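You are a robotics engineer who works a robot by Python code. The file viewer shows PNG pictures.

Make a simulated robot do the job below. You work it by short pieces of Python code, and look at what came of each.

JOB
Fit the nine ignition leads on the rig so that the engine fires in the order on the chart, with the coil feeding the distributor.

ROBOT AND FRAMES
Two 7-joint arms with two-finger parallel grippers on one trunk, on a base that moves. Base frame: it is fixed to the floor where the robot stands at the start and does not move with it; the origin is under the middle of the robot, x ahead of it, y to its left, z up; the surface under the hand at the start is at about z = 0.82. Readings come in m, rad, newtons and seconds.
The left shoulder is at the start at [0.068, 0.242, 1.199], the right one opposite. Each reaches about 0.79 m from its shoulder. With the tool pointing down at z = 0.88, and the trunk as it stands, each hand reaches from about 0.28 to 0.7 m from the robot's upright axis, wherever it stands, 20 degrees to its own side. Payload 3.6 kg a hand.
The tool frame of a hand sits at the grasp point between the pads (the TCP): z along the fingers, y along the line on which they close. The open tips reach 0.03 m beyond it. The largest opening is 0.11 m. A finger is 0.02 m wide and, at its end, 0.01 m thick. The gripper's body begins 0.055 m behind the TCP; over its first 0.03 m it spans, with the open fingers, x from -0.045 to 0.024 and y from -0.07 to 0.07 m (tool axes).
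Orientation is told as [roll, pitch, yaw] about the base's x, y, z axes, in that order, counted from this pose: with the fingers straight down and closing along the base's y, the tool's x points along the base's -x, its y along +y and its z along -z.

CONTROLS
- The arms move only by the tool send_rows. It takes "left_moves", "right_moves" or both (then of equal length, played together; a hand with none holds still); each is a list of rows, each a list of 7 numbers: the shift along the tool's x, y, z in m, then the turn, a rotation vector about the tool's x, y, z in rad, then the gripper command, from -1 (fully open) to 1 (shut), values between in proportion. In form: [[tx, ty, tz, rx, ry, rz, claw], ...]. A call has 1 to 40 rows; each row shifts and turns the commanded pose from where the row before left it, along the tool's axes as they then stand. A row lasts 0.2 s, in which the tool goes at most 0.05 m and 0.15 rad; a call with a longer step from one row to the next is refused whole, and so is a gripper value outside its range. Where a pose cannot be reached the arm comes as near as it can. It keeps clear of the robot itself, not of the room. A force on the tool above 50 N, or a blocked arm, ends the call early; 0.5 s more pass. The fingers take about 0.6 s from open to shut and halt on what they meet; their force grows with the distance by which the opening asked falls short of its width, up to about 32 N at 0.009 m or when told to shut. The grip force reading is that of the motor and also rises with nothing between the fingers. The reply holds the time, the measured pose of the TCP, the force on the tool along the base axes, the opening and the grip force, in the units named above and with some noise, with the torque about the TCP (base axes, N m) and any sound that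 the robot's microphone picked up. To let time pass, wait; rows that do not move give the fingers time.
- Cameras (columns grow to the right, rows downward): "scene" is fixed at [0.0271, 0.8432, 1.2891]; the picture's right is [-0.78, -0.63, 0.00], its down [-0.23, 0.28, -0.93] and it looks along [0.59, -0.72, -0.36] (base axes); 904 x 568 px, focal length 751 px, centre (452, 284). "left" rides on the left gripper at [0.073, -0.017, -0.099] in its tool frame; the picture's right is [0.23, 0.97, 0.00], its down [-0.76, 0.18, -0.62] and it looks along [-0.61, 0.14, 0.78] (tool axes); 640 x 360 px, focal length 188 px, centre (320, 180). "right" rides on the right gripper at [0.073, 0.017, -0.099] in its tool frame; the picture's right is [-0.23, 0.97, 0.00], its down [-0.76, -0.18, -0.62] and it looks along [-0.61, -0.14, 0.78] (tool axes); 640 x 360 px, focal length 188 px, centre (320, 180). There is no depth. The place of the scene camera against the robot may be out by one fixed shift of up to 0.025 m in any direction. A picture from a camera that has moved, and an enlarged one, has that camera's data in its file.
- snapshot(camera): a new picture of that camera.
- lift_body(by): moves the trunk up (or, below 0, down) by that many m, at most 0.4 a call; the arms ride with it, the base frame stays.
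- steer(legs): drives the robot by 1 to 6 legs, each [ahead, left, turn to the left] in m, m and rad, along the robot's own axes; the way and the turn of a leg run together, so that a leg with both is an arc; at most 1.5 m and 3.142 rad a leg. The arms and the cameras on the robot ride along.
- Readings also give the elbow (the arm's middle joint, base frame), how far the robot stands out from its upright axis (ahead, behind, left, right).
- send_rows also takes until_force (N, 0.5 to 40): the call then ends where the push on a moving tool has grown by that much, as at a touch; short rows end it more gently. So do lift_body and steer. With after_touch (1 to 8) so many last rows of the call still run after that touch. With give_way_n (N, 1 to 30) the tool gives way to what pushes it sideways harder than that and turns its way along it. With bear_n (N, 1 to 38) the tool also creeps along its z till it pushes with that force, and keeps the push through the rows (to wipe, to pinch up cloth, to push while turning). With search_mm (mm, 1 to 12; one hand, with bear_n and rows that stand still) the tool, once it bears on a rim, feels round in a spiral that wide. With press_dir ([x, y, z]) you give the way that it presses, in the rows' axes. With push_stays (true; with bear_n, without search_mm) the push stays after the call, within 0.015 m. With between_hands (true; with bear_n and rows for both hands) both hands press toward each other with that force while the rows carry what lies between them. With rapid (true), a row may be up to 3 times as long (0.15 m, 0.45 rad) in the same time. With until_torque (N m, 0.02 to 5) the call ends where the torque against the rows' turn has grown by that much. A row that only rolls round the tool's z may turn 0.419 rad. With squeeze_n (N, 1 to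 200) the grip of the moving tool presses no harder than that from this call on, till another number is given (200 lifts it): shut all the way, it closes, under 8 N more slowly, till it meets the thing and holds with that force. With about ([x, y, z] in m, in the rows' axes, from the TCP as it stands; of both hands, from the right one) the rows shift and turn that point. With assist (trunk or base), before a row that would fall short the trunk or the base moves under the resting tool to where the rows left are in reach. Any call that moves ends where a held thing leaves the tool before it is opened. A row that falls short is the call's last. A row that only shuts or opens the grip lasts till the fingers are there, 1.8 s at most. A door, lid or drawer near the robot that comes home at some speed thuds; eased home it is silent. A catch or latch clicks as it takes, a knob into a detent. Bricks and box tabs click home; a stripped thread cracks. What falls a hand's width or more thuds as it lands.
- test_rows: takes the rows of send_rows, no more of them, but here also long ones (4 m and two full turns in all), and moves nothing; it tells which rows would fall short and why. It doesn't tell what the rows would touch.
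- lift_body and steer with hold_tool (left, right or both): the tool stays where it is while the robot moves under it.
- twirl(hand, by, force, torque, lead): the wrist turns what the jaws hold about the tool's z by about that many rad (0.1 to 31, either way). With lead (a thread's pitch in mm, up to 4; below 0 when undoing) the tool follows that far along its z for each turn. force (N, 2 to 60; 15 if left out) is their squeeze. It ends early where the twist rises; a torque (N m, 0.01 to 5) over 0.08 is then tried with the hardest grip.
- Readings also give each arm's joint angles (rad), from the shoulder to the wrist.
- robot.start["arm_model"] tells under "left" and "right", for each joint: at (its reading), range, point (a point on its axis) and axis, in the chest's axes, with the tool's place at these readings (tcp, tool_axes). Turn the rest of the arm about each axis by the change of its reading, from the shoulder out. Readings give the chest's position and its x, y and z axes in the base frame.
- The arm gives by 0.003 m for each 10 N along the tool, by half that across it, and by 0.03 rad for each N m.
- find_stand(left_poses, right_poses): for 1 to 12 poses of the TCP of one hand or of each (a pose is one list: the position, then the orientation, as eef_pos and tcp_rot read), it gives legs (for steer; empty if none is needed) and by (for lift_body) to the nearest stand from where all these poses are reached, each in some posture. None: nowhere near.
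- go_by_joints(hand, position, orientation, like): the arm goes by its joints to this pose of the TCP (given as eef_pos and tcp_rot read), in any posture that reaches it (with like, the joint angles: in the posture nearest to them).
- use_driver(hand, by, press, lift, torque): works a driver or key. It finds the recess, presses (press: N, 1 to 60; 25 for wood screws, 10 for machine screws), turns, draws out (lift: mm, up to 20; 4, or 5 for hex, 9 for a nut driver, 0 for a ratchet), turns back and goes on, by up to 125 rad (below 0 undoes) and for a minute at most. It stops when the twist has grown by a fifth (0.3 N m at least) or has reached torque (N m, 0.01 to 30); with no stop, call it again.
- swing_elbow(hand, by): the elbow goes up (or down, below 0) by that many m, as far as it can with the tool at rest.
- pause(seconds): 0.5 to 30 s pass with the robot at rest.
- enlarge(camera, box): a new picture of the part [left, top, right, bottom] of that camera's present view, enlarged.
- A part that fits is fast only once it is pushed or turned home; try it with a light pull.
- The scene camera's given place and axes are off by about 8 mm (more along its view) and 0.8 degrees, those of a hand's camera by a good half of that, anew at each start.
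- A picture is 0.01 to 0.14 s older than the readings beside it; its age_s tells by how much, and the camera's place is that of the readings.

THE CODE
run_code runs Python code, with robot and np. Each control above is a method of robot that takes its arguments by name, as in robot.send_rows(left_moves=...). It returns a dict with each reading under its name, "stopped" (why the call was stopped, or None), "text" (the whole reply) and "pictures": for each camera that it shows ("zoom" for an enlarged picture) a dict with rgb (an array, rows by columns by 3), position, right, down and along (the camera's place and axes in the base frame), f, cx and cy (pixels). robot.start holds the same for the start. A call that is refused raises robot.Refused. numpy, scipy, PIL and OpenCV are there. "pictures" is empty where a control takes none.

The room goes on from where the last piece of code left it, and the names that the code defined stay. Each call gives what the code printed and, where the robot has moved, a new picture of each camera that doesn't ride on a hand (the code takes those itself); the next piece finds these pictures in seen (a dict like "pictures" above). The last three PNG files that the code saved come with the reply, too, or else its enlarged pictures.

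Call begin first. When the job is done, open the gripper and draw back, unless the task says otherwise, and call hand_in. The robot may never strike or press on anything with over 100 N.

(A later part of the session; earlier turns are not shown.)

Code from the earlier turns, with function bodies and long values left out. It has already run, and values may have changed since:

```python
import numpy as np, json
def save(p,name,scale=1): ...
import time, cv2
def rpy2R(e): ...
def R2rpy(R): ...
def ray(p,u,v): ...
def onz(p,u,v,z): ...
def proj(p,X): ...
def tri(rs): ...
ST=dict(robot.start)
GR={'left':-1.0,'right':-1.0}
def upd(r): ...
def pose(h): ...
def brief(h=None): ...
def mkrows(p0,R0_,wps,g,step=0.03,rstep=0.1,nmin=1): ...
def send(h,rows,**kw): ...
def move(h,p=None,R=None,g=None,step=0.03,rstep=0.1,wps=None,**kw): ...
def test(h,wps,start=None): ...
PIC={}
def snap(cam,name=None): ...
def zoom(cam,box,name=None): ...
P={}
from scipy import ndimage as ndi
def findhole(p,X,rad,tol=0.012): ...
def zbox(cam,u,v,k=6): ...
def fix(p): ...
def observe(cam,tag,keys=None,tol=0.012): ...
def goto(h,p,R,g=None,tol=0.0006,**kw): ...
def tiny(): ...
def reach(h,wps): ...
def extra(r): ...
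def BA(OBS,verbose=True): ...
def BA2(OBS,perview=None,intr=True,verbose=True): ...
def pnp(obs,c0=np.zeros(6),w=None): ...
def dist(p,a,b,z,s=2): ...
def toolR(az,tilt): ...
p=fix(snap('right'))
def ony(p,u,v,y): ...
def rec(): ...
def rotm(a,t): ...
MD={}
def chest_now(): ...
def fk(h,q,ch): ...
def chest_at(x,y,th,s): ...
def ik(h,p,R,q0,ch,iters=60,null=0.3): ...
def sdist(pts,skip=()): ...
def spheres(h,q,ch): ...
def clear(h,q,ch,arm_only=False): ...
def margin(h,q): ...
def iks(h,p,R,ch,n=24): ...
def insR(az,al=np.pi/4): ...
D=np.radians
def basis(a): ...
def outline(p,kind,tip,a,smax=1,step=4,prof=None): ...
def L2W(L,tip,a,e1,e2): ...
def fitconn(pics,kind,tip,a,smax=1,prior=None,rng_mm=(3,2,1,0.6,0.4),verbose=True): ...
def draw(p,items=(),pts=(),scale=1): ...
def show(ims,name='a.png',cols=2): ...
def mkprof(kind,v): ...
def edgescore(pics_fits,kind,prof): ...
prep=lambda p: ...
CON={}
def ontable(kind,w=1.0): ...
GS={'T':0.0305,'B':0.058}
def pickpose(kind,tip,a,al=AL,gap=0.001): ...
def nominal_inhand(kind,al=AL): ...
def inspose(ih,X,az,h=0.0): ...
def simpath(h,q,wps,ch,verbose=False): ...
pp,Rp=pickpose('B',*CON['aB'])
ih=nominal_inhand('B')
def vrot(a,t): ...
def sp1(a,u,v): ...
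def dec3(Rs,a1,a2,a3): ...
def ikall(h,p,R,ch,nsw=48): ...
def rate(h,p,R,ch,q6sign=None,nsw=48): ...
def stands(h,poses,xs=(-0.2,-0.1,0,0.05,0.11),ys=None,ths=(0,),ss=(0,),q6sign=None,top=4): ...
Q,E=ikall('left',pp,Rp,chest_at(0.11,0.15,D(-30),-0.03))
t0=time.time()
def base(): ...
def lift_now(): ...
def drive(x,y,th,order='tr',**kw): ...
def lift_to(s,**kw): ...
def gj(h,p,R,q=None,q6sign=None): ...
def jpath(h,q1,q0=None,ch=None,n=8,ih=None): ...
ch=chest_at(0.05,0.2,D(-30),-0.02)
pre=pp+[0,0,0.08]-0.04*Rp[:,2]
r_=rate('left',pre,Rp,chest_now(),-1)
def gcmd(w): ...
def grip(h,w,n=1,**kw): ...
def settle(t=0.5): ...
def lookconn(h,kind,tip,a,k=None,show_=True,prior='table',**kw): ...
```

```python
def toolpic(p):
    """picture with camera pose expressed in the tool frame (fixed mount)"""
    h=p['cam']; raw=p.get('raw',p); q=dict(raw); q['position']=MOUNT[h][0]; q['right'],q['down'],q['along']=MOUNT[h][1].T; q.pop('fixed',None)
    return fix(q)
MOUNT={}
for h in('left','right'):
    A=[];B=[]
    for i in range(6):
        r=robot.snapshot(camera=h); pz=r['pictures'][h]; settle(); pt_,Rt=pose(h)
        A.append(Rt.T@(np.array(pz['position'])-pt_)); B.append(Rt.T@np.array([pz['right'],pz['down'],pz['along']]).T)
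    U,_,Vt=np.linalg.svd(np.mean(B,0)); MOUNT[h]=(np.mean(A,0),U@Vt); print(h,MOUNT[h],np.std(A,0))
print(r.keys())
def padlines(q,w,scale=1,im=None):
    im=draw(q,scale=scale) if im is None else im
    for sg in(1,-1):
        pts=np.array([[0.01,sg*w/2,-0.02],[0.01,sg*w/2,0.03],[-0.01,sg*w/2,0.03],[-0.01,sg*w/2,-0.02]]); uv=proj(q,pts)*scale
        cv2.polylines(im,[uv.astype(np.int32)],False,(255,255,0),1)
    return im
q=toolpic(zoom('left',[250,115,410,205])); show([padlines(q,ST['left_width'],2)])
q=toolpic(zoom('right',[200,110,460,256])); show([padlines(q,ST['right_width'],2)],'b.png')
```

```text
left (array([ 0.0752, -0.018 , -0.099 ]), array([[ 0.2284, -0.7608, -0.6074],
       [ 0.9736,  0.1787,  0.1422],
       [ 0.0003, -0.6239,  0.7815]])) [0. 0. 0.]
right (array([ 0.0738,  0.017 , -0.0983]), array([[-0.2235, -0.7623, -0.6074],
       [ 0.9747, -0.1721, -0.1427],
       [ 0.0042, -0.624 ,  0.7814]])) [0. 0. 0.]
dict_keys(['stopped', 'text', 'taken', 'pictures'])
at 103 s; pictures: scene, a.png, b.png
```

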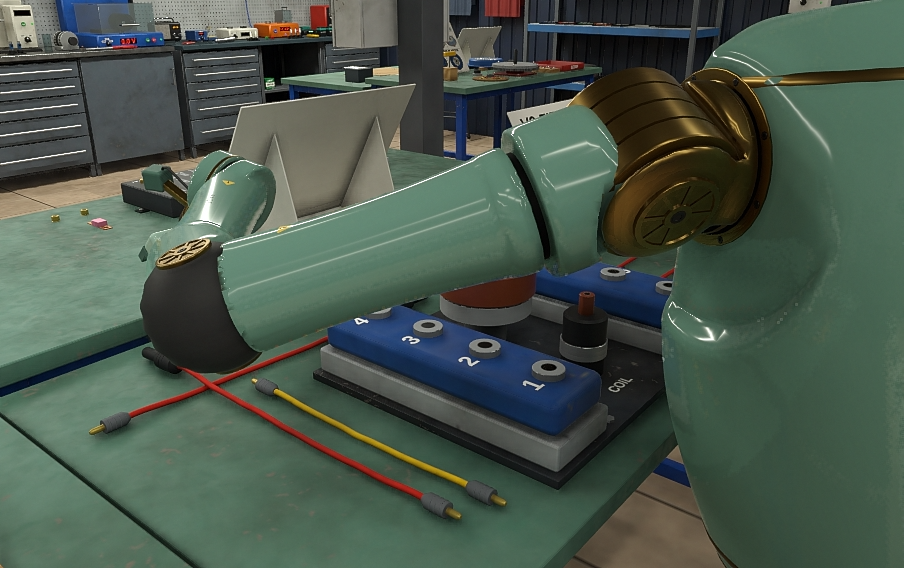

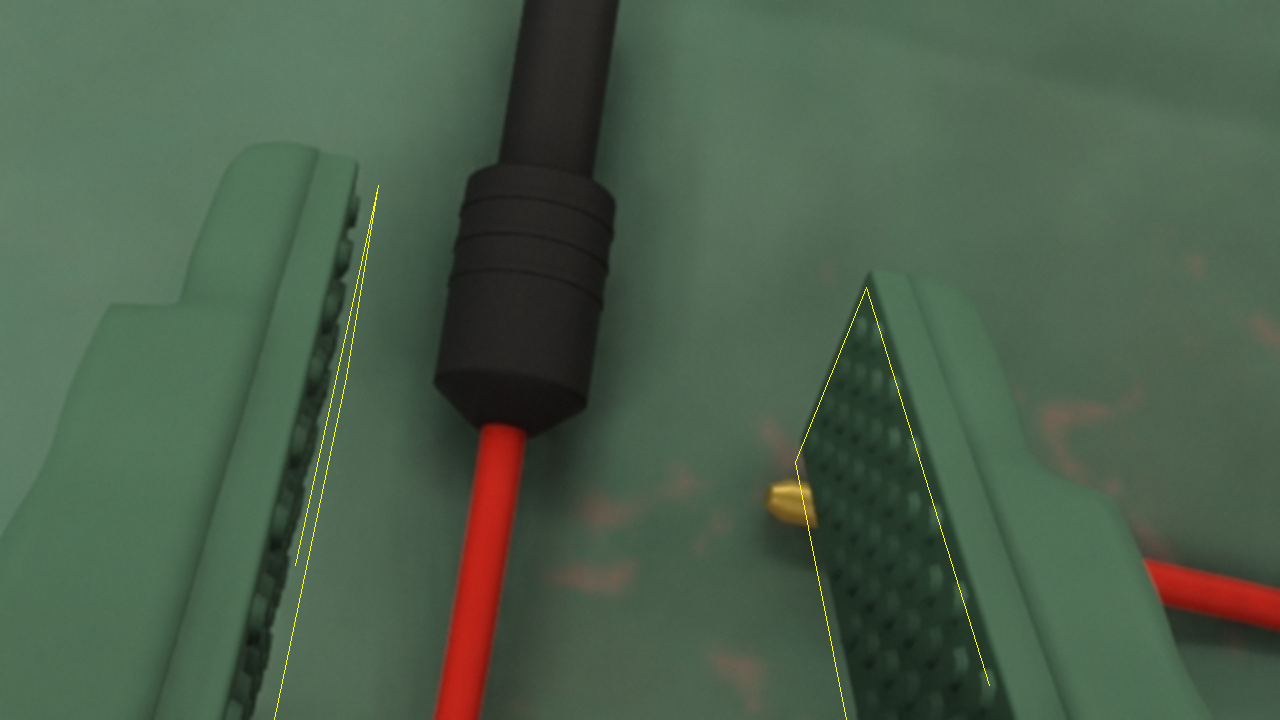

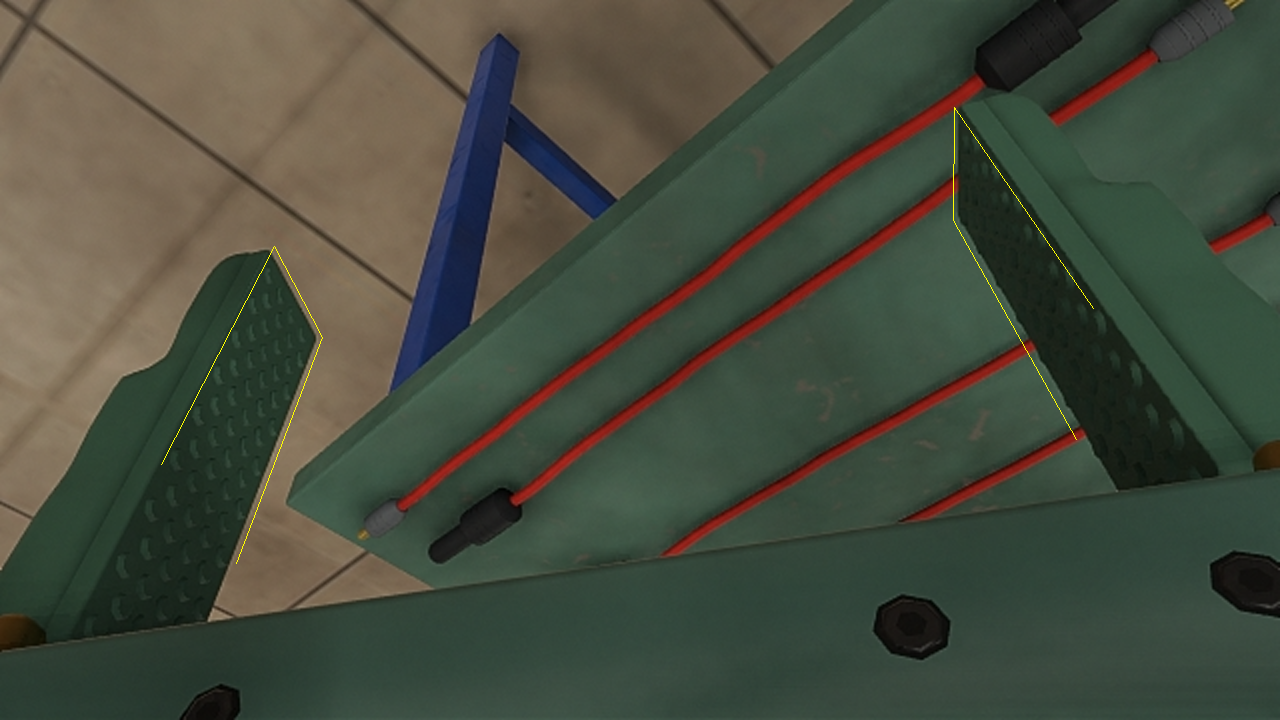

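```python
def mk(sg):
    M=np.array([[sg*0.2262,0.9741,0],[-0.7617,sg*0.1769,-0.6233],[-0.6072,sg*0.141,0.7819]]).T; U,_,Vt=np.linalg.svd(M); return np.array([0.0733,-sg*0.017,-0.099]),U@Vt
MOUNT={'left':mk(1),'right':mk(-1)}
def worldpic(p):
    """camera pose from the TCP reading and the calibrated mount"""
    q=dict(toolpic(p)); pt_,Rt=p.get('raw',p)['pose']; q['position']=pt_+Rt@q['position']
    for k in('right','down','along'): q[k]=Rt@q[k]
    return q
def lookconn(h,kind,tip,a,k=None,show_=True,prior='table',**kw):
    p=worldpic(snap(h)); c=np.array(tip)-(0.022 if kind=='T' else 0.04)*np.array(a)
    dist_=np.linalg.norm(c-p['position'])
    if k is None: k=float(np.clip(360/(p['f']*(0.075 if kind=='T' else 0.11)/dist_),1,6))
    q=worldpic(zoom(h,zbox(h,*proj(p,c),k))); PIC['last']=q
    f=fitconn([q],kind,tip,a,prior=ontable(kind,3) if prior=='table' else prior,**kw)
    if show_: show([draw(p,[(kind,*f)]),draw(q,[(kind,*f)])])
    return f
f=lookconn('left','B',*CON['aB']); f=lookconn('left','B',*f,prior=None)
pp,Rp=pickpose('B',*f)
move('left',pp+[0,0,0.035],Rp); settle(); brief('left')
f=lookconn('left','B',*f,prior=None); f=lookconn('left','B',*f)
```

```text
B tip [0.9244 0.3954 0.8283] axis [ 1.     0.017 -0.001] n 149 inl 0.85 med 0.047
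B tip [0.9238 0.3954 0.8285] axis [ 0.998  0.012 -0.055] n 149 inl 0.97 med 0.006
left t 104.3 p [0.8512 0.3964 0.8843] rpy [ 0.004  0.783 -3.13 ] F [0.1, 0.1, -0.4] w 0.044 gf 0.0 q [0.67, 1.033, -0.524, 1.358, 0.866, -1.082, -2.04] stop None
B tip [0.9237 0.3958 0.8288] axis [ 0.998  0.014 -0.057] n 148 inl 0.97 med 0.002
B tip [0.9237 0.3959 0.8298] axis [ 1.     0.021 -0.001] n 149 inl 0.9 med 0.153
at 104 s; pictures: scene, a.png
```

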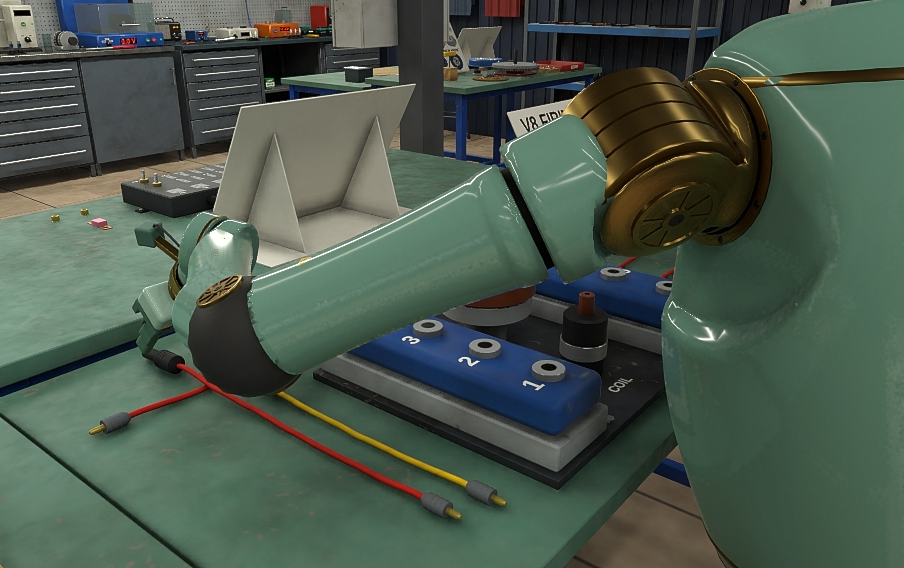

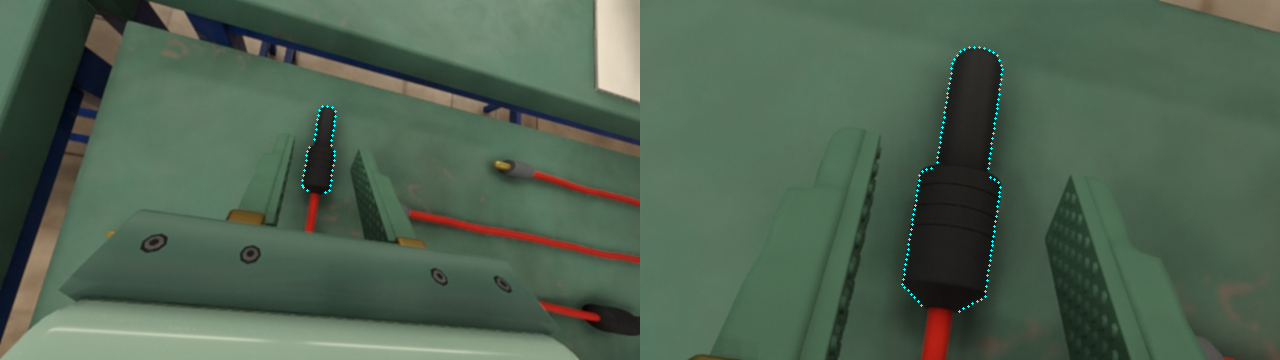

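```python
f=lookconn('left','B',*f,prior=None,show_=False)
pp,Rp=pickpose('B',*f)
move('left',pp+[0,0,0.006],Rp); settle(); brief('left'); print('target',pp)
p0,Rc=pose('left')
r=move('left',np.r_[p0[:2],pp[2]-0.004],Rc,step=0.002,until_force=3); brief('left')
p0,Rc=pose('left'); print('corner z',(p0+Rc@[-0.01,0,0.03])[2])
move('left',p0+[0,0,0.0012],Rc); settle(); brief('left')
grip('left',0.0); settle(); brief('left')
def inhand(h,kind,ih=None,show_=True,**kw):
    t,a=ih if ih is not None else nominal_inhand(kind)
    p=toolpic(snap(h)); c=t-(0.02 if kind=='T' else 0.036)*a
    q=toolpic(zoom(h,zbox(h,*proj(p,c),4.5 if kind=='T' else 2.6))); PIC['ih']=q
    f=fitconn([q],kind,t,a,prior=None,**kw)
    print('  in-hand angle',np.degrees(np.arctan2(f[1][0],f[1][2])).round(1),'y at grasp',(f[0]-GS[kind]*f[1]).round(4))
    if show_: show([draw(p,[(kind,*f)]),draw(q,[(kind,*f)])])
    return f
p0,Rc=pose('left'); IH=inhand('left','B',(Rc.T@(f[0]-p0),Rc.T@f[1]))
```

```text
B tip [0.9237 0.3958 0.8288] axis [ 0.998  0.014 -0.056] n 149 inl 0.99 med 0.005
left t 105.5 p [0.8523 0.3945 0.8538] rpy [ 0.004  0.781 -3.123] F [-0.2, -0.5, -1.0] w 0.044 gf 0.0 q [0.658, 0.986, -0.543, 1.29, 0.798, -1.012, -2.04] stop None
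target [0.8516 0.3948 0.8493]
  >> stopped in row 5 (left hand): the force on the tool changed by as much as was asked; the commanded pose now lies on the row's line, as far along as the tool got
STOPPED stopped in row 5 (left hand): the force on the tool changed by as much as was asked; the commanded pose now lies on the row's line, as far along as the tool got
left t 107.3 p [0.8539 0.3941 0.85  ] rpy [ 0.002  0.782 -3.123] F [-0.3, 0.6, 1.7] w 0.044 gf 0.2 q [0.661, 0.972, -0.55, 1.267, 0.782, -0.995, -2.047] stop stopped in row 5 (left hand): the force on the tool changed by as much as was asked; the commanded pose now lies on the row's line, as far along as the tool got
corner z 0.8216678774340681
left t 109.0 p [0.851  0.3947 0.851 ] rpy [ 0.004  0.781 -3.123] F [0.4, -0.2, -0.2] w 0.044 gf 0.1 q [0.658, 0.979, -0.548, 1.279, 0.787, -1.0, -2.042] stop None
left t 110.1 p [0.8515 0.3945 0.8512] rpy [ 0.002  0.781 -3.123] F [0.4, 0.3, 0.0] w 0.0221 gf 32.5 q [0.66, 0.977, -0.548, 1.276, 0.789, -1.002, -2.046] stop None
B tip [ 0.0383 -0.0009  0.0638] axis [ 0.85  -0.067  0.523] n 155 inl 0.63 med 0.154
  in-hand angle 58.4 y at grasp [-0.0109  0.003   0.0334]
at 110 s; pictures: scene, a.png
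```

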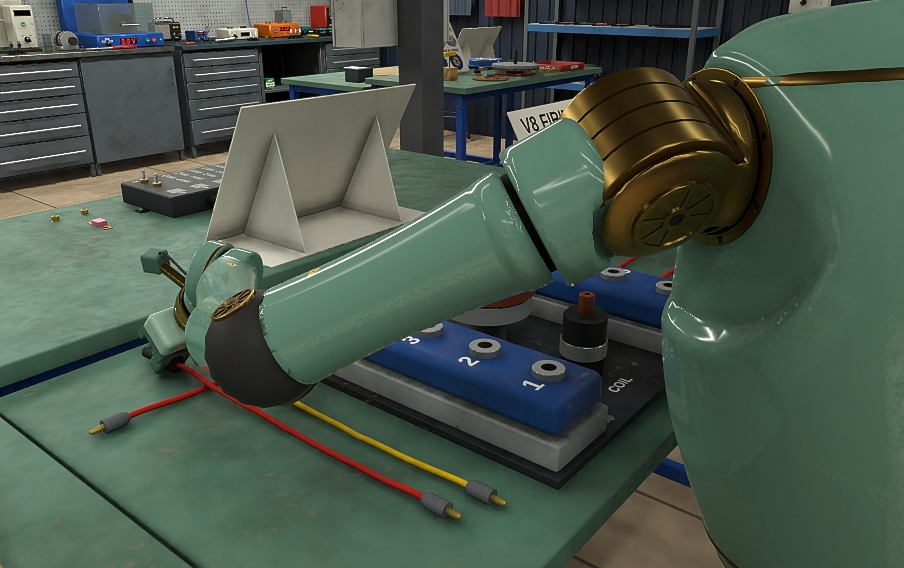

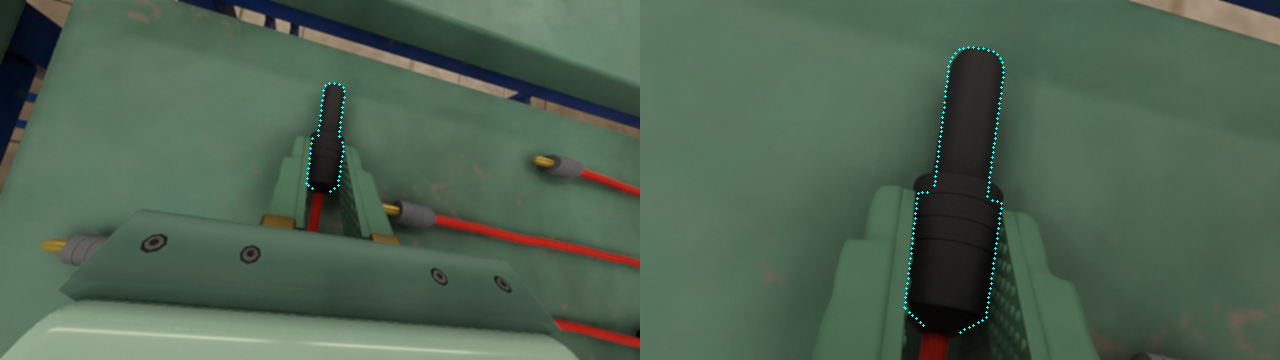

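```python
OCC={'f':None}
_outline=outline
def outline(p,kind,tip,a,smax=1,step=4,prof=None):
    L,N=_outline(p,kind,tip,a,smax,step,prof)
    if OCC['f'] is not None:
        X_=L2W(L,tip,*basis(a)); keep=~OCC['f'](p,X_); L,N=L[keep],N[keep]
    return L,N
def fingerocc(w,pose_=None):
    def f(p,X_):
        o=np.array(p['position'])
        if pose_ is not None: X_=(X_-pose_[0])@pose_[1]; o=(o-pose_[0])@pose_[1]
        d=o-X_; d/=np.linalg.norm(d,axis=1,keepdims=True)
        Y=X_[:,None]+np.linspace(0,0.08,81)[None,:,None]*d[:,None]
        return ((np.abs(Y[...,0])<0.0108)&(Y[...,2]<0.0308)&(np.abs(Y[...,1])>w/2-0.0003)&(np.abs(Y[...,1])<w/2+0.02)).any(1)
    return f
def quality(q,kind,f):
    im=prep(q); L,N=outline(q,kind,*f,step=3); uv=proj(q,L2W(L,f[0],*basis(f[1])))
    s=lambda x: np.stack([ndi.map_coordinates(im[...,c],[x[:,1]-0.5,x[:,0]-0.5],order=1,mode='nearest') for c in range(3)],-1)
    dv=s(uv+N)-s(uv-N); lum=dv.mean(-1,keepdims=True); g=np.sqrt(lum[:,0]**2+3*((dv-lum)**2).sum(-1))
    return float(np.minimum(g,0.06).mean()/0.06)
def multifit(q,kind,t,a,starts,prior=None,**kw):
    best=None
    for dt,a_ in starts:
        try: f=fitconn([q],kind,t+dt,a_,prior=prior,verbose=False,**kw)
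        except Exception as e: continue
        s=quality(q,kind,f)
        if best is None or s>best[0]: best=(s,f)
    f=fitconn([q],kind,*best[1],prior=prior,rng_mm=(0.6,0.4)); print('  quality',round(best[0],2))
    return f
def inhand(h,kind,ih=None,show_=True,wide=True):
    t,a=ih if ih is not None else nominal_inhand(kind)
    p=toolpic(snap(h)); c=t-(0.02 if kind=='T' else 0.036)*a
    q=toolpic(zoom(h,zbox(h,*proj(p,c),4.5 if kind=='T' else 2.6))); PIC['ih']=q
    OCC['f']=fingerocc(ST[h+'_width']); g=t-GS[kind]*a; starts=[]
    for da in((0,-0.12,0.12) if wide else (0,)):
        a_=rotm([0,1,0],da)@a
        for ds in((0,-0.003,0.003) if wide else (0,)): starts.append((g+(GS[kind]+ds)*a_-t,a_))
    try:
        f=multifit(q,kind,t,a,starts,prior=lambda t_,a_: np.array([(t_-GS[kind]*a_)[1]*1000*0.03,a_[1]*1.0]))
        print('  in-hand angle',np.degrees(np.arctan2(f[1][0],f[1][2])).round(1),'grasp pt',(f[0]-GS[kind]*f[1]).round(4))
        if show_: show([draw(p,[(kind,*f)]),draw(q,[(kind,*f)])])
    finally: OCC['f']=None
    return f
IH=inhand('left','B')
p0,Rc=pose('left'); move('left',p0+[-0.03,0,0.10],Rc,step=0.02); settle(); brief('left')
IH=inhand('left','B',IH)
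```

```text
B tip [ 0.0366 -0.0001  0.0656] axis [0.674 0.004 0.739] n 96 inl 1.0 med 0.004
  quality 0.96
  in-hand angle 42.4 grasp pt [-0.0025 -0.0003  0.0228]
left t 112.3 p [0.8221 0.3923 0.9476] rpy [ 0.002  0.781 -3.123] F [-0.6, 0.6, 0.2] w 0.0221 gf 32.2 q [0.649, 1.176, -0.485, 1.614, 1.0, -1.29, -1.873] stop None
B tip [ 0.0367 -0.0002  0.0651] axis [0.673 0.003 0.74 ] n 96 inl 0.99 med 0.116
  quality 1.0
  in-hand angle 42.3 grasp pt [-0.0024 -0.0003  0.0222]
at 112 s; pictures: scene, a.png
```

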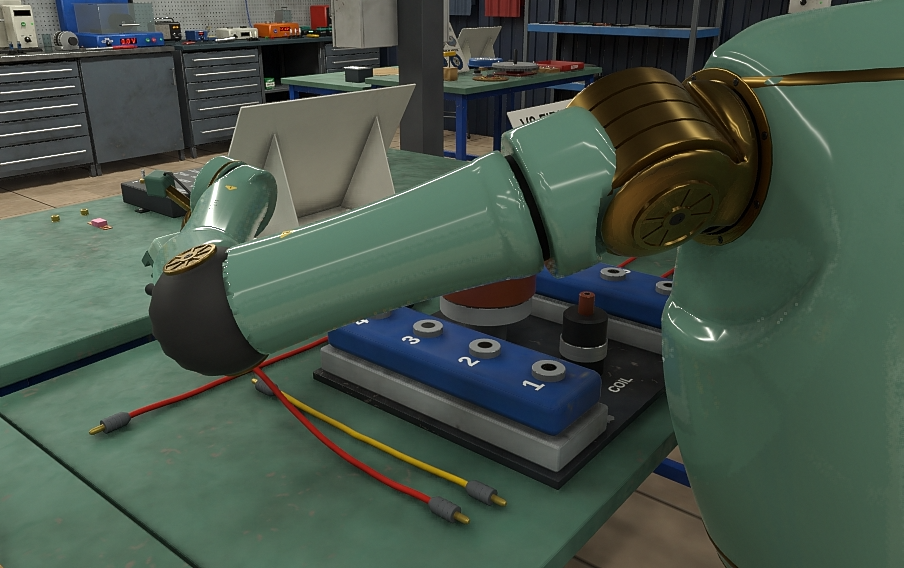

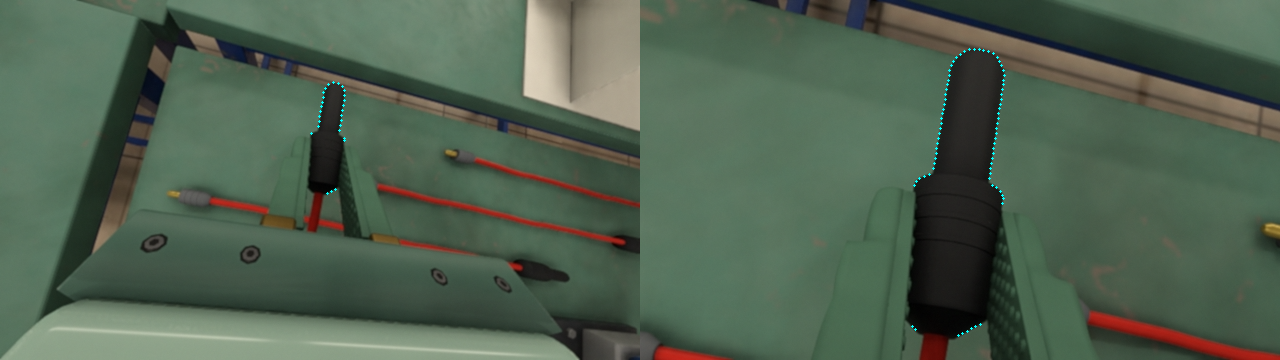

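```python
p0,Rc=pose('left'); ch=chest_now()
print(rate('left',p0+[-0.03,0,0.08],Rc,ch,1))
for az,X_ in[(130,(0.72,0.40,1.02)),(90,(0.68,0.38,1.02)),(60,(0.68,0.38,1.02)),(30,(0.68,0.38,1.02))]:
    print(az,rate('left',*inspose(IH,X_,D(az)),ch,1),rate('left',*inspose(IH,X_,D(az)),ch,-1))
for az in(45,20,0):
    print(az); stands('left',[inspose(IH,P['w1'],D(az),-0.04)],xs=(-0.3,-0.2,-0.1),ths=(-30,-15,0,15),ss=(-0.02,),q6sign=1)
tiny()
```

```text
(0.45, array([ 2.0611,  1.4277, -2.0064,  1.7994, -2.5877,  1.2274,  0.8114]), 0.27, 0.26, array([0.4575, 0.5964, 1.1927]))
130 (0.18, array([ 2.1346,  0.6218, -2.5354,  0.74  , -2.421 ,  2.8317, -1.7751]), 0.03, 0.265, array([0.5416, 0.3864, 1.2645])) (-0.27, array([ 1.8569,  0.0422,  1.6696,  0.74  , -1.4965, -2.4323,  2.8371]), 0.16, 0.194, array([0.5259, 0.2489, 1.2197]))
90 (0.32, array([ 2.3909,  0.8424, -2.4075,  1.5871, -2.4898,  2.4971, -1.5298]), 0.16, 0.277, array([0.5141, 0.4631, 1.3017])) (0.32, array([ 2.3909,  0.8424, -2.4075,  1.5871,  2.6164, -2.4975, -2.7067]), 0.16, 0.277, array([0.5141, 0.4631, 1.3017]))
60 (0.3, array([ 2.5278,  0.9977, -2.431 ,  1.9369, -2.607 ,  2.2805, -1.6624]), 0.13, 0.288, array([0.4931, 0.513 , 1.2991])) (0.29, array([ 2.1835,  1.1217, -1.9698,  1.9369,  2.3833, -2.737 , -2.8618]), 0.13, 0.27, array([0.5054, 0.5261, 1.2418]))
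30 (0.23, array([ 1.167 ,  1.2949, -0.7532,  2.1998,  2.788 ,  2.743 , -2.7199]), 0.07, 0.244, array([0.4771, 0.5726, 1.144 ])) (0.57, array([ 2.1064,  1.3673, -1.8045,  2.1998,  1.8501, -2.3243,  2.6229]), 0.38, 0.277, array([0.4686, 0.5837, 1.2086]))
45
0.9 (-0.3, -0.4, -30, -0.02) (array([ 1.3,  1.7, -1.6,  1.1, -2.2,  0.8, -2.3]), 0.68, 0.205)
0.84 (-0.1, -0.5, -15, -0.02) (array([ 1.3,  1.9, -1.6,  1.4, -2.2,  0.6, -2.3]), 0.62, 0.212)
0.82 (-0.1, -0.5, 15, -0.02) (array([ 1.8,  1. , -2. ,  1.1, -2.2,  0.8, -2.4]), 0.61, 0.204)
0.77 (-0.3, -0.3, -30, -0.02) (array([ 0.2,  1.9, -0.8,  1.5, -2.3,  0.8, -1.7]), 0.56, 0.214)
20
0.91 (-0.1, -0.5, -30, -0.02) (array([-0.1,  1.9, -1.9,  1.1,  1.3,  1.1,  1. ]), 0.69, 0.193)
0.8 (-0.3, -0.2, 15, -0.02) (array([ 1.7,  0.4, -2. ,  0.9, -2.1,  0.8, -2.4]), 0.59, 0.212)
0.77 (-0.2, -0.5, -30, -0.02) (array([ 2.1,  2. , -2. ,  0.8, -1.5,  0.9,  2.4]), 0.57, 0.197)
0.75 (-0.3, -0.3, -30, -0.02) (array([ 1.1,  1.9, -1.5,  1.5, -2.1,  0.5, -2.4]), 0.54, 0.221)
0
0.97 (-0.1, -0.5, -15, -0.02) (array([ 0.9,  1.8, -1.6,  0.9, -0.2,  0.8,  1.5]), 0.75, 0.206)
0.96 (-0.1, -0.5, 0, -0.02) (array([ 0.9,  1.5, -1. ,  0.9, -1.2,  0.9,  2.1]), 0.74, 0.201)
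0.81 (-0.2, -0.4, -30, -0.02) (array([ 0. ,  2. , -1.5,  1.2,  1. ,  0.9,  1. ]), 0.6, 0.211)
0.77 (-0.1, -0.4, -30, -0.02) (array([-0.3,  2. , -1.7,  1.4,  1.3,  1.4,  0.5]), 0.56, 0.194)
at 112 s; pictures: z.png
```

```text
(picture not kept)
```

```python
for az in(45,20,0):
    print(az); stands('left',[inspose(IH,P['w1'],D(az),-0.04),inspose(IH,(0.50,0.42,1.2),D(az))],xs=(-0.2,-0.15,-0.1),ths=(-15,0,15),ss=(-0.02,),q6sign=-1,top=3)
ch=chest_now()
pa=np.array([0.70,0.45,1.12]); pb=np.array([0.66,0.46,1.28])
print(simpath('left',np.array(ST['left_joint angles']),[(pa,Rc),(pb,Rc)],ch,True))
if reach('left',[(pa,Rc)]): move('left',pa,Rc,step=0.02)
settle(); brief('left'); save(snap('right'),'a.png')
```

```text
45
0.74 (-0.1, -0.2, 0, -0.02) (array([ 0.8,  1.2, -0.8,  2.2,  1.2, -2. ,  2.3]), 0.53, 0.153) (array([ 1.9,  0.9, -1. ,  1. ,  1.4, -2. ,  1.2]), 0.79, 0.288)
0.73 (-0.2, -0.1, -15, -0.02) (array([ 0.8,  1.1, -0.8,  2. ,  1.3, -2.2,  2.5]), 0.53, 0.145) (array([ 2.2,  1.1, -1.4,  1. ,  1.5, -2. ,  1.4]), 0.78, 0.317)
0.73 (-0.15, -0.2, -15, -0.02) (array([ 0.1,  1.7, -0.3,  2.2,  1.1, -1.6,  2.4]), 0.53, 0.183) (array([ 1.8,  1.1, -0.5,  0.9,  1.1, -2.1,  1.1]), 0.72, 0.254)
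20
1.01 (-0.2, -0.0, 0, -0.02) (array([ 1.3,  0.7, -1.3,  1.9,  1.1, -1.9,  2.1]), 0.91, 0.16) (array([ 1.8,  0.6, -0.8,  1. ,  1.4, -2. ,  1.1]), 0.78, 0.316)
0.93 (-0.2, 0.1, 0, -0.02) (array([ 1.4,  0.4, -1.4,  1.8,  1.2, -2.1,  2.3]), 0.71, 0.151) (array([ 2.1,  0.6, -1.4,  1.1,  1.7, -1.8,  1.4]), 0.87, 0.399)
0.93 (-0.1, -0.0, 15, -0.02) (array([ 1.4,  0.5, -1.5,  2. ,  1.2, -2. ,  2.2]), 0.71, 0.155) (array([ 1.9,  0.5, -1.1,  1.2,  1.7, -2. ,  1.3]), 0.91, 0.358)
0
1.04 (-0.2, 0.1, 0, -0.02) (array([ 1.3,  0.6, -1.4,  1.9,  1.1, -1.7,  1.8]), 0.94, 0.163) (array([ 1.9,  0.6, -1.1,  1.1,  1.7, -1.8,  1. ]), 0.92, 0.38)
1.0 (-0.2, 0.2, -15, -0.02) (array([ 1.3,  0.7, -1.4,  2. ,  1.2, -2. ,  2.2]), 0.78, 0.149) (array([ 2.1,  0.9, -1.4,  1.5,  1.9, -1.9,  1.4]), 0.84, 0.38)
0.97 (-0.2, 0.3, -15, -0.02) (array([ 1.4,  0.3, -1.5,  1.7,  1.2, -2. ,  2.2]), 0.74, 0.147) (array([ 2.1,  0.7, -1.4,  1.4,  1.8, -1.9,  1.5]), 0.84, 0.391)
    [ 0.65  2.05 -0.55  2.13  1.49 -1.06 -1.7 ] 0.0001 0.39 (0.172, 'vl')
    [ 0.73  2.25 -0.24  1.97  2.1  -1.34 -1.95] 0.0001 0.32 (0.172, 'vl')
(array([ 0.7343,  2.2489, -0.2414,  1.9741,  2.0992, -1.3438, -1.9518]), 0.0001, 0.32, (0.172, 'vl'))
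left t 115.7 p [0.6995 0.4504 1.121 ] rpy [ 0.004  0.781 -3.123] F [0.2, -0.4, -0.1] w 0.0221 gf 31.9 q [0.667, 2.049, -0.56, 2.128, 1.503, -1.066, -1.707] stop None
at 116 s; pictures: scene, a.png
```

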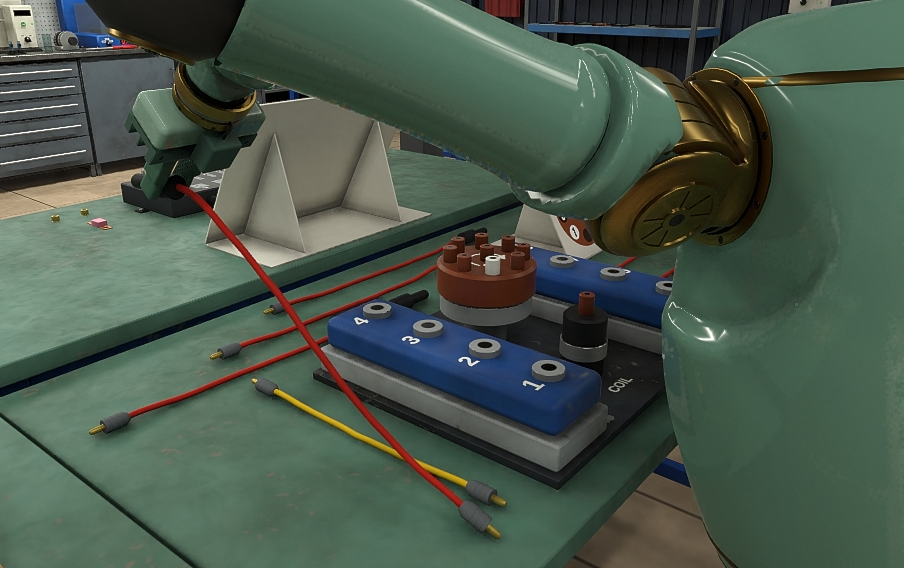

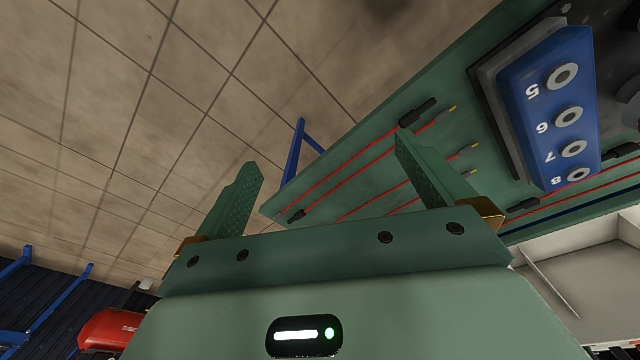

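```python
pb=np.array([0.73,0.45,1.27])
if reach('left',[(pb,Rc)]): move('left',pb,Rc,step=0.015)
settle(1.5); brief('left'); tiny()
```

```text
left t 120.1 p [0.7279 0.4498 1.2734] rpy [ 0.004  0.782 -3.123] F [0.6, 0.7, -0.4] w 0.0221 gf 32.3 q [0.435, 2.176, -0.07, 1.759, 2.033, -1.283, -2.009] stop None
at 120 s; pictures: scene, z.png
```

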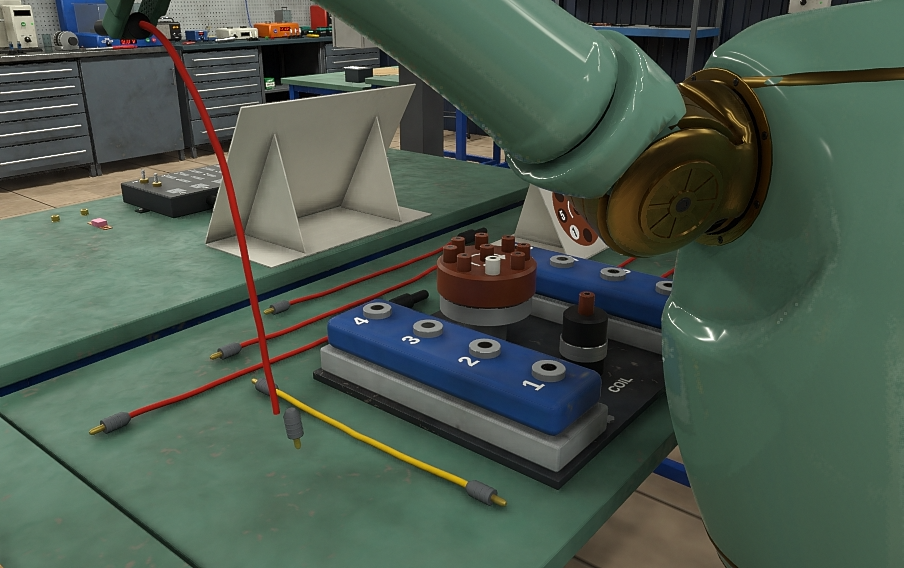

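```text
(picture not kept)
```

```python
ims=[]
for i in range(4):
    settle(2.0); ims.append(np.array(zoom('scene',[130,260,430,470])['rgb'])[::2,::2])
show(ims)
```

```text
at 136 s; pictures: scene, a.png
```

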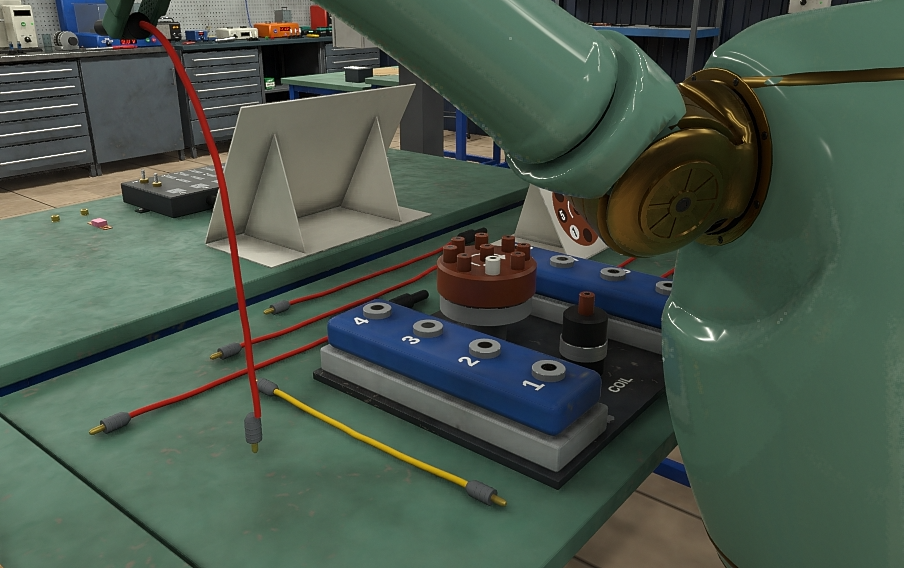

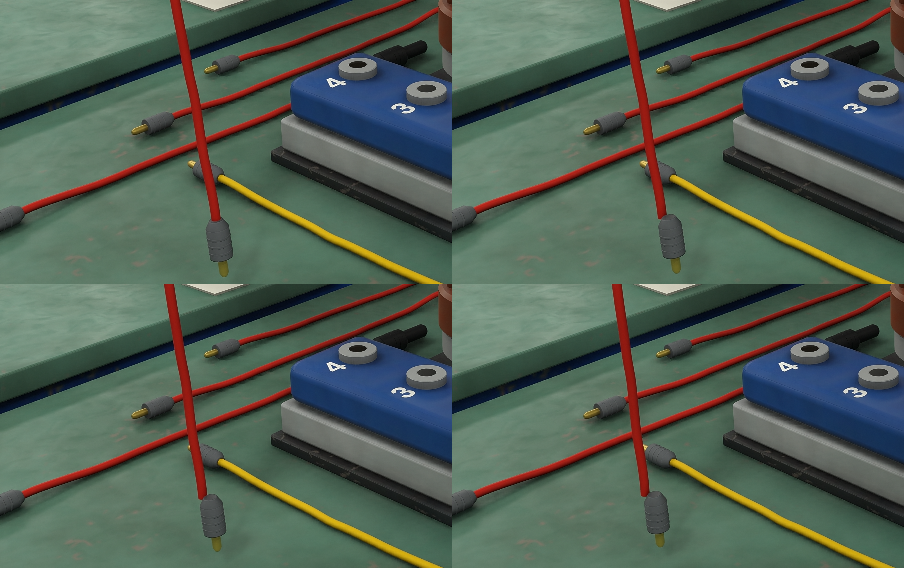

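```python
p0,Rc=pose('left'); pb=np.array([0.72,0.50,1.30])
wps=[(pb,Rc@rotm([0,0,1],-0.5))]+[(pb,Rc@rotm([0,0,1],-t)) for t in(1.5,2.5,np.pi)]
print(simpath('left',np.array(ST['left_joint angles']),wps,chest_now(),True))
print((wps[1][1]@IH[1]),wps[-1][1]@IH[1])
if reach('left',wps): move('left',wps=wps,step=0.015,rstep=0.085)
settle(1.5); brief('left'); save(snap('left'),'a.png')
```

```text
[ 0.57  2.19 -0.17  1.66  2.14 -1.32 -1.69] 0.0003 0.38 (0.299, 'vl')
    [ 0.53  2.28 -0.24  1.66  2.2  -1.2  -0.76] 0.0003 0.28 (0.299, 'vl')
    [ 0.5   2.36 -0.29  1.66  2.26 -1.1   0.18] 0.0003 0.21 (0.299, 'vl')
    [ 0.48  2.4  -0.33  1.66  2.3  -1.05  0.78] 0.0003 0.16 (0.299, 'vl')
(array([ 0.4837,  2.4043, -0.3261,  1.662 ,  2.2988, -1.0474,  0.7752]), 0.0003, 0.16, (0.299, 'vl'))
[ 0.5462  0.6785 -0.4912] [ 0.0436  0.0005 -0.999 ]
left t 149.8 p [0.7207 0.4996 1.2977] rpy [ 0.009 -0.786  0.008] F [-1.1, -0.5, -0.3] w 0.0218 gf 31.6 q [0.52, 2.334, -0.281, 1.67, 2.224, -1.131, 0.841] stop None
at 150 s; pictures: scene, a.png
```

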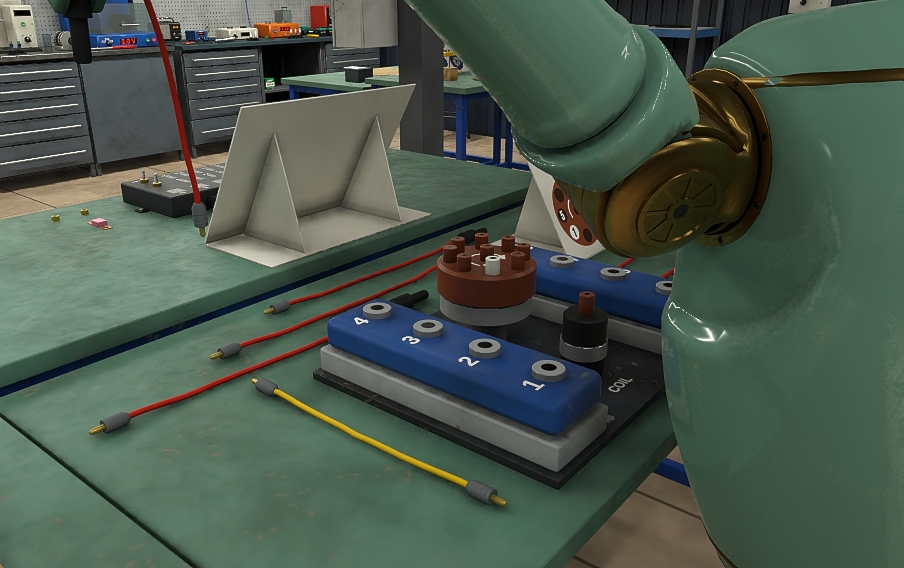

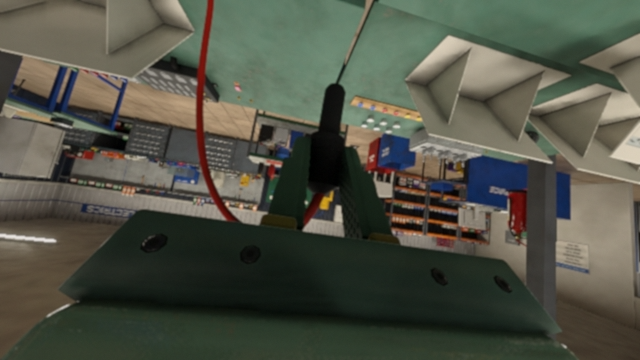

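```python
drive(-0.2,0.02,0); brief('left')
def lean(pr,ih,az,ang):
    """lean the held connector so that its cable exit tips toward azimuth az, tip kept in place"""
    p,R=pr; X_=p+R@ih[0]; Rn=rotm([-np.sin(az),np.cos(az),0],ang)@R; return X_-Rn@ih[0],Rn
b_=inspose(IH,(0.46,0.38,1.17),D(20))
w1_=lean(b_,IH,D(0),D(25)); w2_=lean(b_,IH,D(80),D(25))
print(simpath('left',np.array(ST['left_joint angles']),[w1_,w2_],chest_now(),True))
if reach('left',[w1_,w2_]):
    move('left',*w1_,step=0.015,rstep=0.06); settle(1); move('left',*w2_,step=0.015,rstep=0.05); settle(2)
brief('left'); save(snap('right'),'a.png')
```

```text
base [-0.1985  0.0215 -0.012 ] None
left t 154.0 p [0.2262 0.6185 1.2984] rpy [ 0.009 -0.783  0.536] F [0.1, -0.2, -0.4] w 0.0218 gf 32.1 q [0.52, 2.334, -0.281, 1.67, 2.225, -1.131, 0.841] stop None
    [-0.96  2.56  1.39  0.56  2.24 -2.1   1.14] 0.1198 0.0 (0.382, 'vl')
    [-0.91  2.28  1.43  1.15  2.16 -1.57  1.26] 0.1198 0.0 (0.382, 'vl')
(array([-0.911 ,  2.2787,  1.4328,  1.1466,  2.1624, -1.5655,  1.2591]), 0.1198, 0.0, (0.382, 'vl'))
left hand would fall short: row 8 (row 8: joint 2 at its end (1 is at the shoulder); short by 0.043 m and 0.07 rad; another posture of the arm reaches the last pose; with assist the robot looks for a place from which the rows are in reach)
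left t 154.0 p [0.2262 0.6185 1.2984] rpy [ 0.009 -0.783  0.536] F [0.1, -0.2, -0.4] w 0.0218 gf 32.1 q [0.52, 2.334, -0.281, 1.67, 2.225, -1.131, 0.841] stop None
at 155 s; pictures: scene, a.png
```

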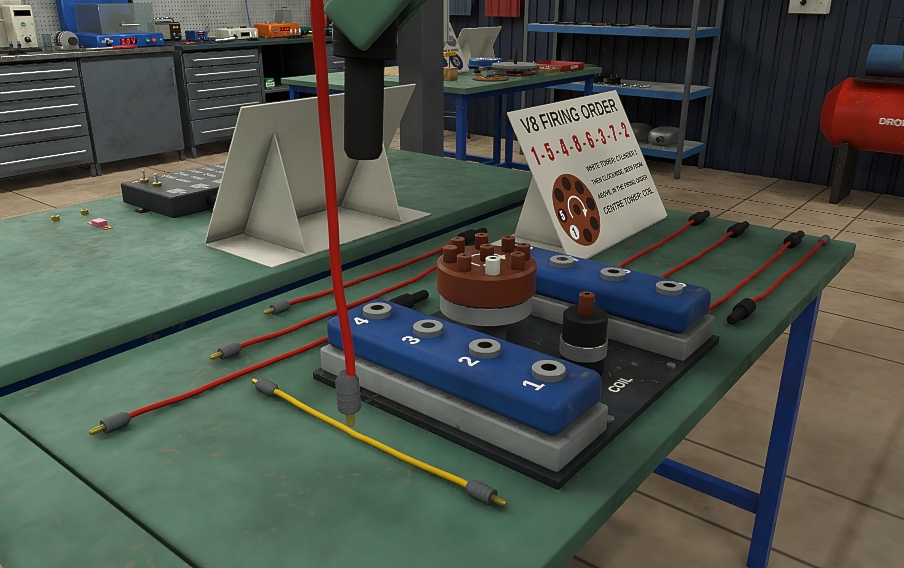

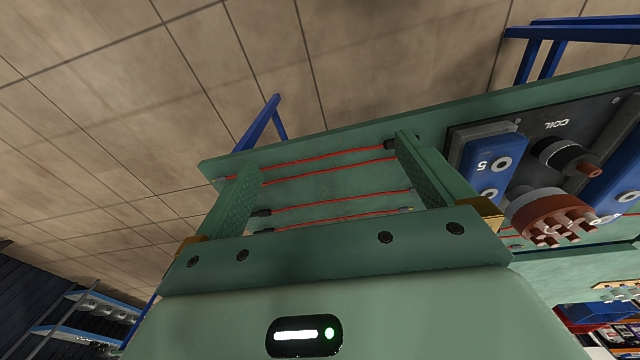

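```python
b_=inspose(IH,(0.37,0.37,1.17),D(20))
w1_=lean(b_,IH,D(0),D(20)); w2_=lean(b_,IH,D(80),D(25))
r_=rate('left',*w1_,chest_now(),-1); print(r_); jpath('left',r_[1],ih=IH,n=5)
print(simpath('left',r_[1],[w2_],chest_now(),True))
if r_[0]>0.4:
    gj('left',*w1_,r_[1]); settle(1)
    if reach('left',[w2_]): move('left',*w2_,step=0.015,rstep=0.05); settle(2)
brief('left'); save(snap('left'),'a.png')
```

```text
(0.79, array([ 2.2302,  0.778 , -1.5904,  1.371 ,  2.283 , -2.2712,  1.6597]), 0.58, 0.416, array([0.0912, 0.4604, 1.2976]))
   [0.225 0.619 1.298] z [ 0.6   0.37 -0.71] (0.498, 'vl') tip [0.242 0.629 1.226] [ 0.04  0.03 -1.  ]
   [0.195 0.663 1.2  ] z [ 0.55  0.17 -0.81] (0.438, 'table') tip [0.211 0.649 1.129] [ 0.04 -0.32 -0.95]
   [0.235 0.622 1.117] z [ 0.48 -0.08 -0.87] (0.345, 'table') tip [0.244 0.589 1.051] [-0.06 -0.55 -0.83]
   [0.303 0.533 1.099] z [ 0.36 -0.21 -0.91] (0.306, 'table') tip [0.299 0.497 1.034] [-0.24 -0.57 -0.78]
   [0.358 0.439 1.146] z [ 0.28 -0.1  -0.95] (0.31, 'vl') tip [0.344 0.417 1.076] [-0.38 -0.37 -0.85]
   [0.38  0.365 1.244] z [ 0.34  0.23 -0.91] (0.362, 'vl') tip [0.37 0.37 1.17] [-0.34 -0.   -0.94]
    [ 2.09  1.11 -1.37  1.62  2.13 -1.82  1.6 ] 0.0 0.62 (0.423, 'table')
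(array([ 2.0933,  1.1128, -1.3685,  1.6173,  2.1285, -1.8243,  1.6013]), 0.0, 0.62, (0.423, 'table'))
left t 167.8 p [0.3593 0.3953 1.242 ] rpy [-0.422 -0.473  0.592] F [-0.5, -0.2, -1.6] w 0.0219 gf 31.8 q [2.019, 1.121, -1.316, 1.637, 2.1, -1.826, 1.606] stop None
at 168 s; pictures: scene, a.png
```

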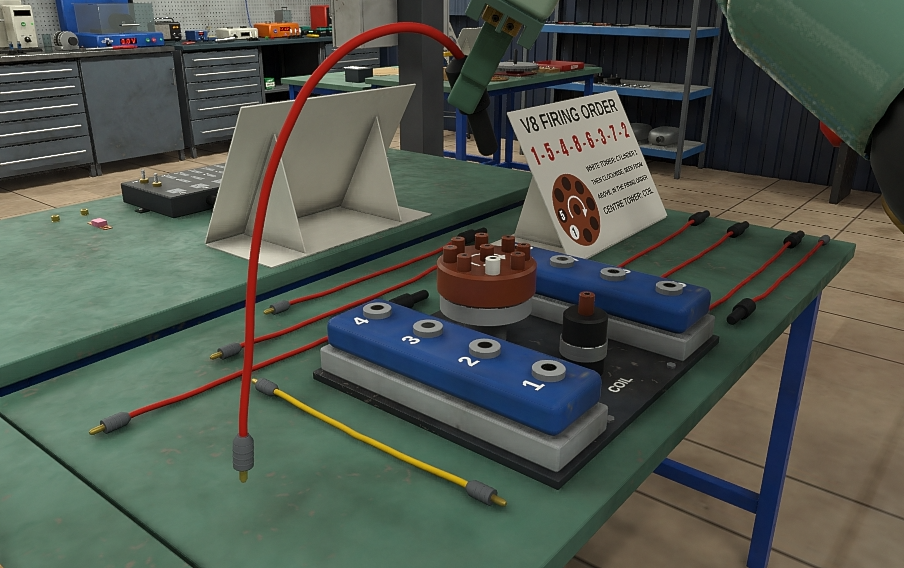

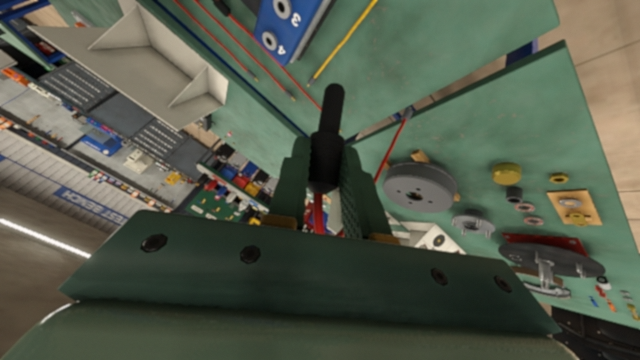

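```python
S=fix(snap('scene')); pl=worldpic(snap('left'))
print(tri([ray(S,243,470),ray(pl,408,112)]))
b1=lean(inspose(IH,(0.40,0.32,1.06),D(20)),IH,D(70),D(20))
b2=lean(inspose(IH,(0.39,0.27,0.99),D(20)),IH,D(70),D(10))
b3=inspose(IH,P['w1'],D(20),0.03)
print(simpath('left',np.array(ST['left_joint angles']),[b1,b2,b3],chest_now(),True))
if reach('left',[b1,b2,b3]): move('left',wps=[b1,b2,b3],step=0.012,rstep=0.05); settle(1)
brief('left'); IH=inhand('left','B',IH)
```

```text
(array([0.4944, 0.5443, 0.914 ]), [0.0024, 0.0024])
    [ 1.82  1.01 -1.4   1.72  1.81 -1.64  1.67] 0.0 0.8 (0.328, 'vl')
    [ 1.73  0.9  -1.52  1.91  1.51 -1.68  1.97] 0.0 0.6 (0.251, 'vl')
    [ 1.67  0.69 -1.63  1.92  1.36 -1.85  2.22] 0.0001 0.58 (0.199, 'vl')
(array([ 1.6701,  0.6933, -1.633 ,  1.9173,  1.3579, -1.8497,  2.2198]), 0.0001, 0.58, (0.199, 'vl'))
left t 174.9 p [0.3749 0.2182 1.017 ] rpy [-0.013 -0.733  0.363] F [-0.2, -0.5, -1.1] w 0.0219 gf 31.7 q [1.709, 0.7, -1.639, 1.939, 1.395, -1.864, 2.241] stop None
B tip [0.0363 0.     0.0667] axis [0.68  0.    0.734] n 98 inl 0.88 med 0.072
  quality 0.98
  in-hand angle 42.8 grasp pt [-0.0031 -0.      0.0241]
at 175 s; pictures: scene, a.png
```

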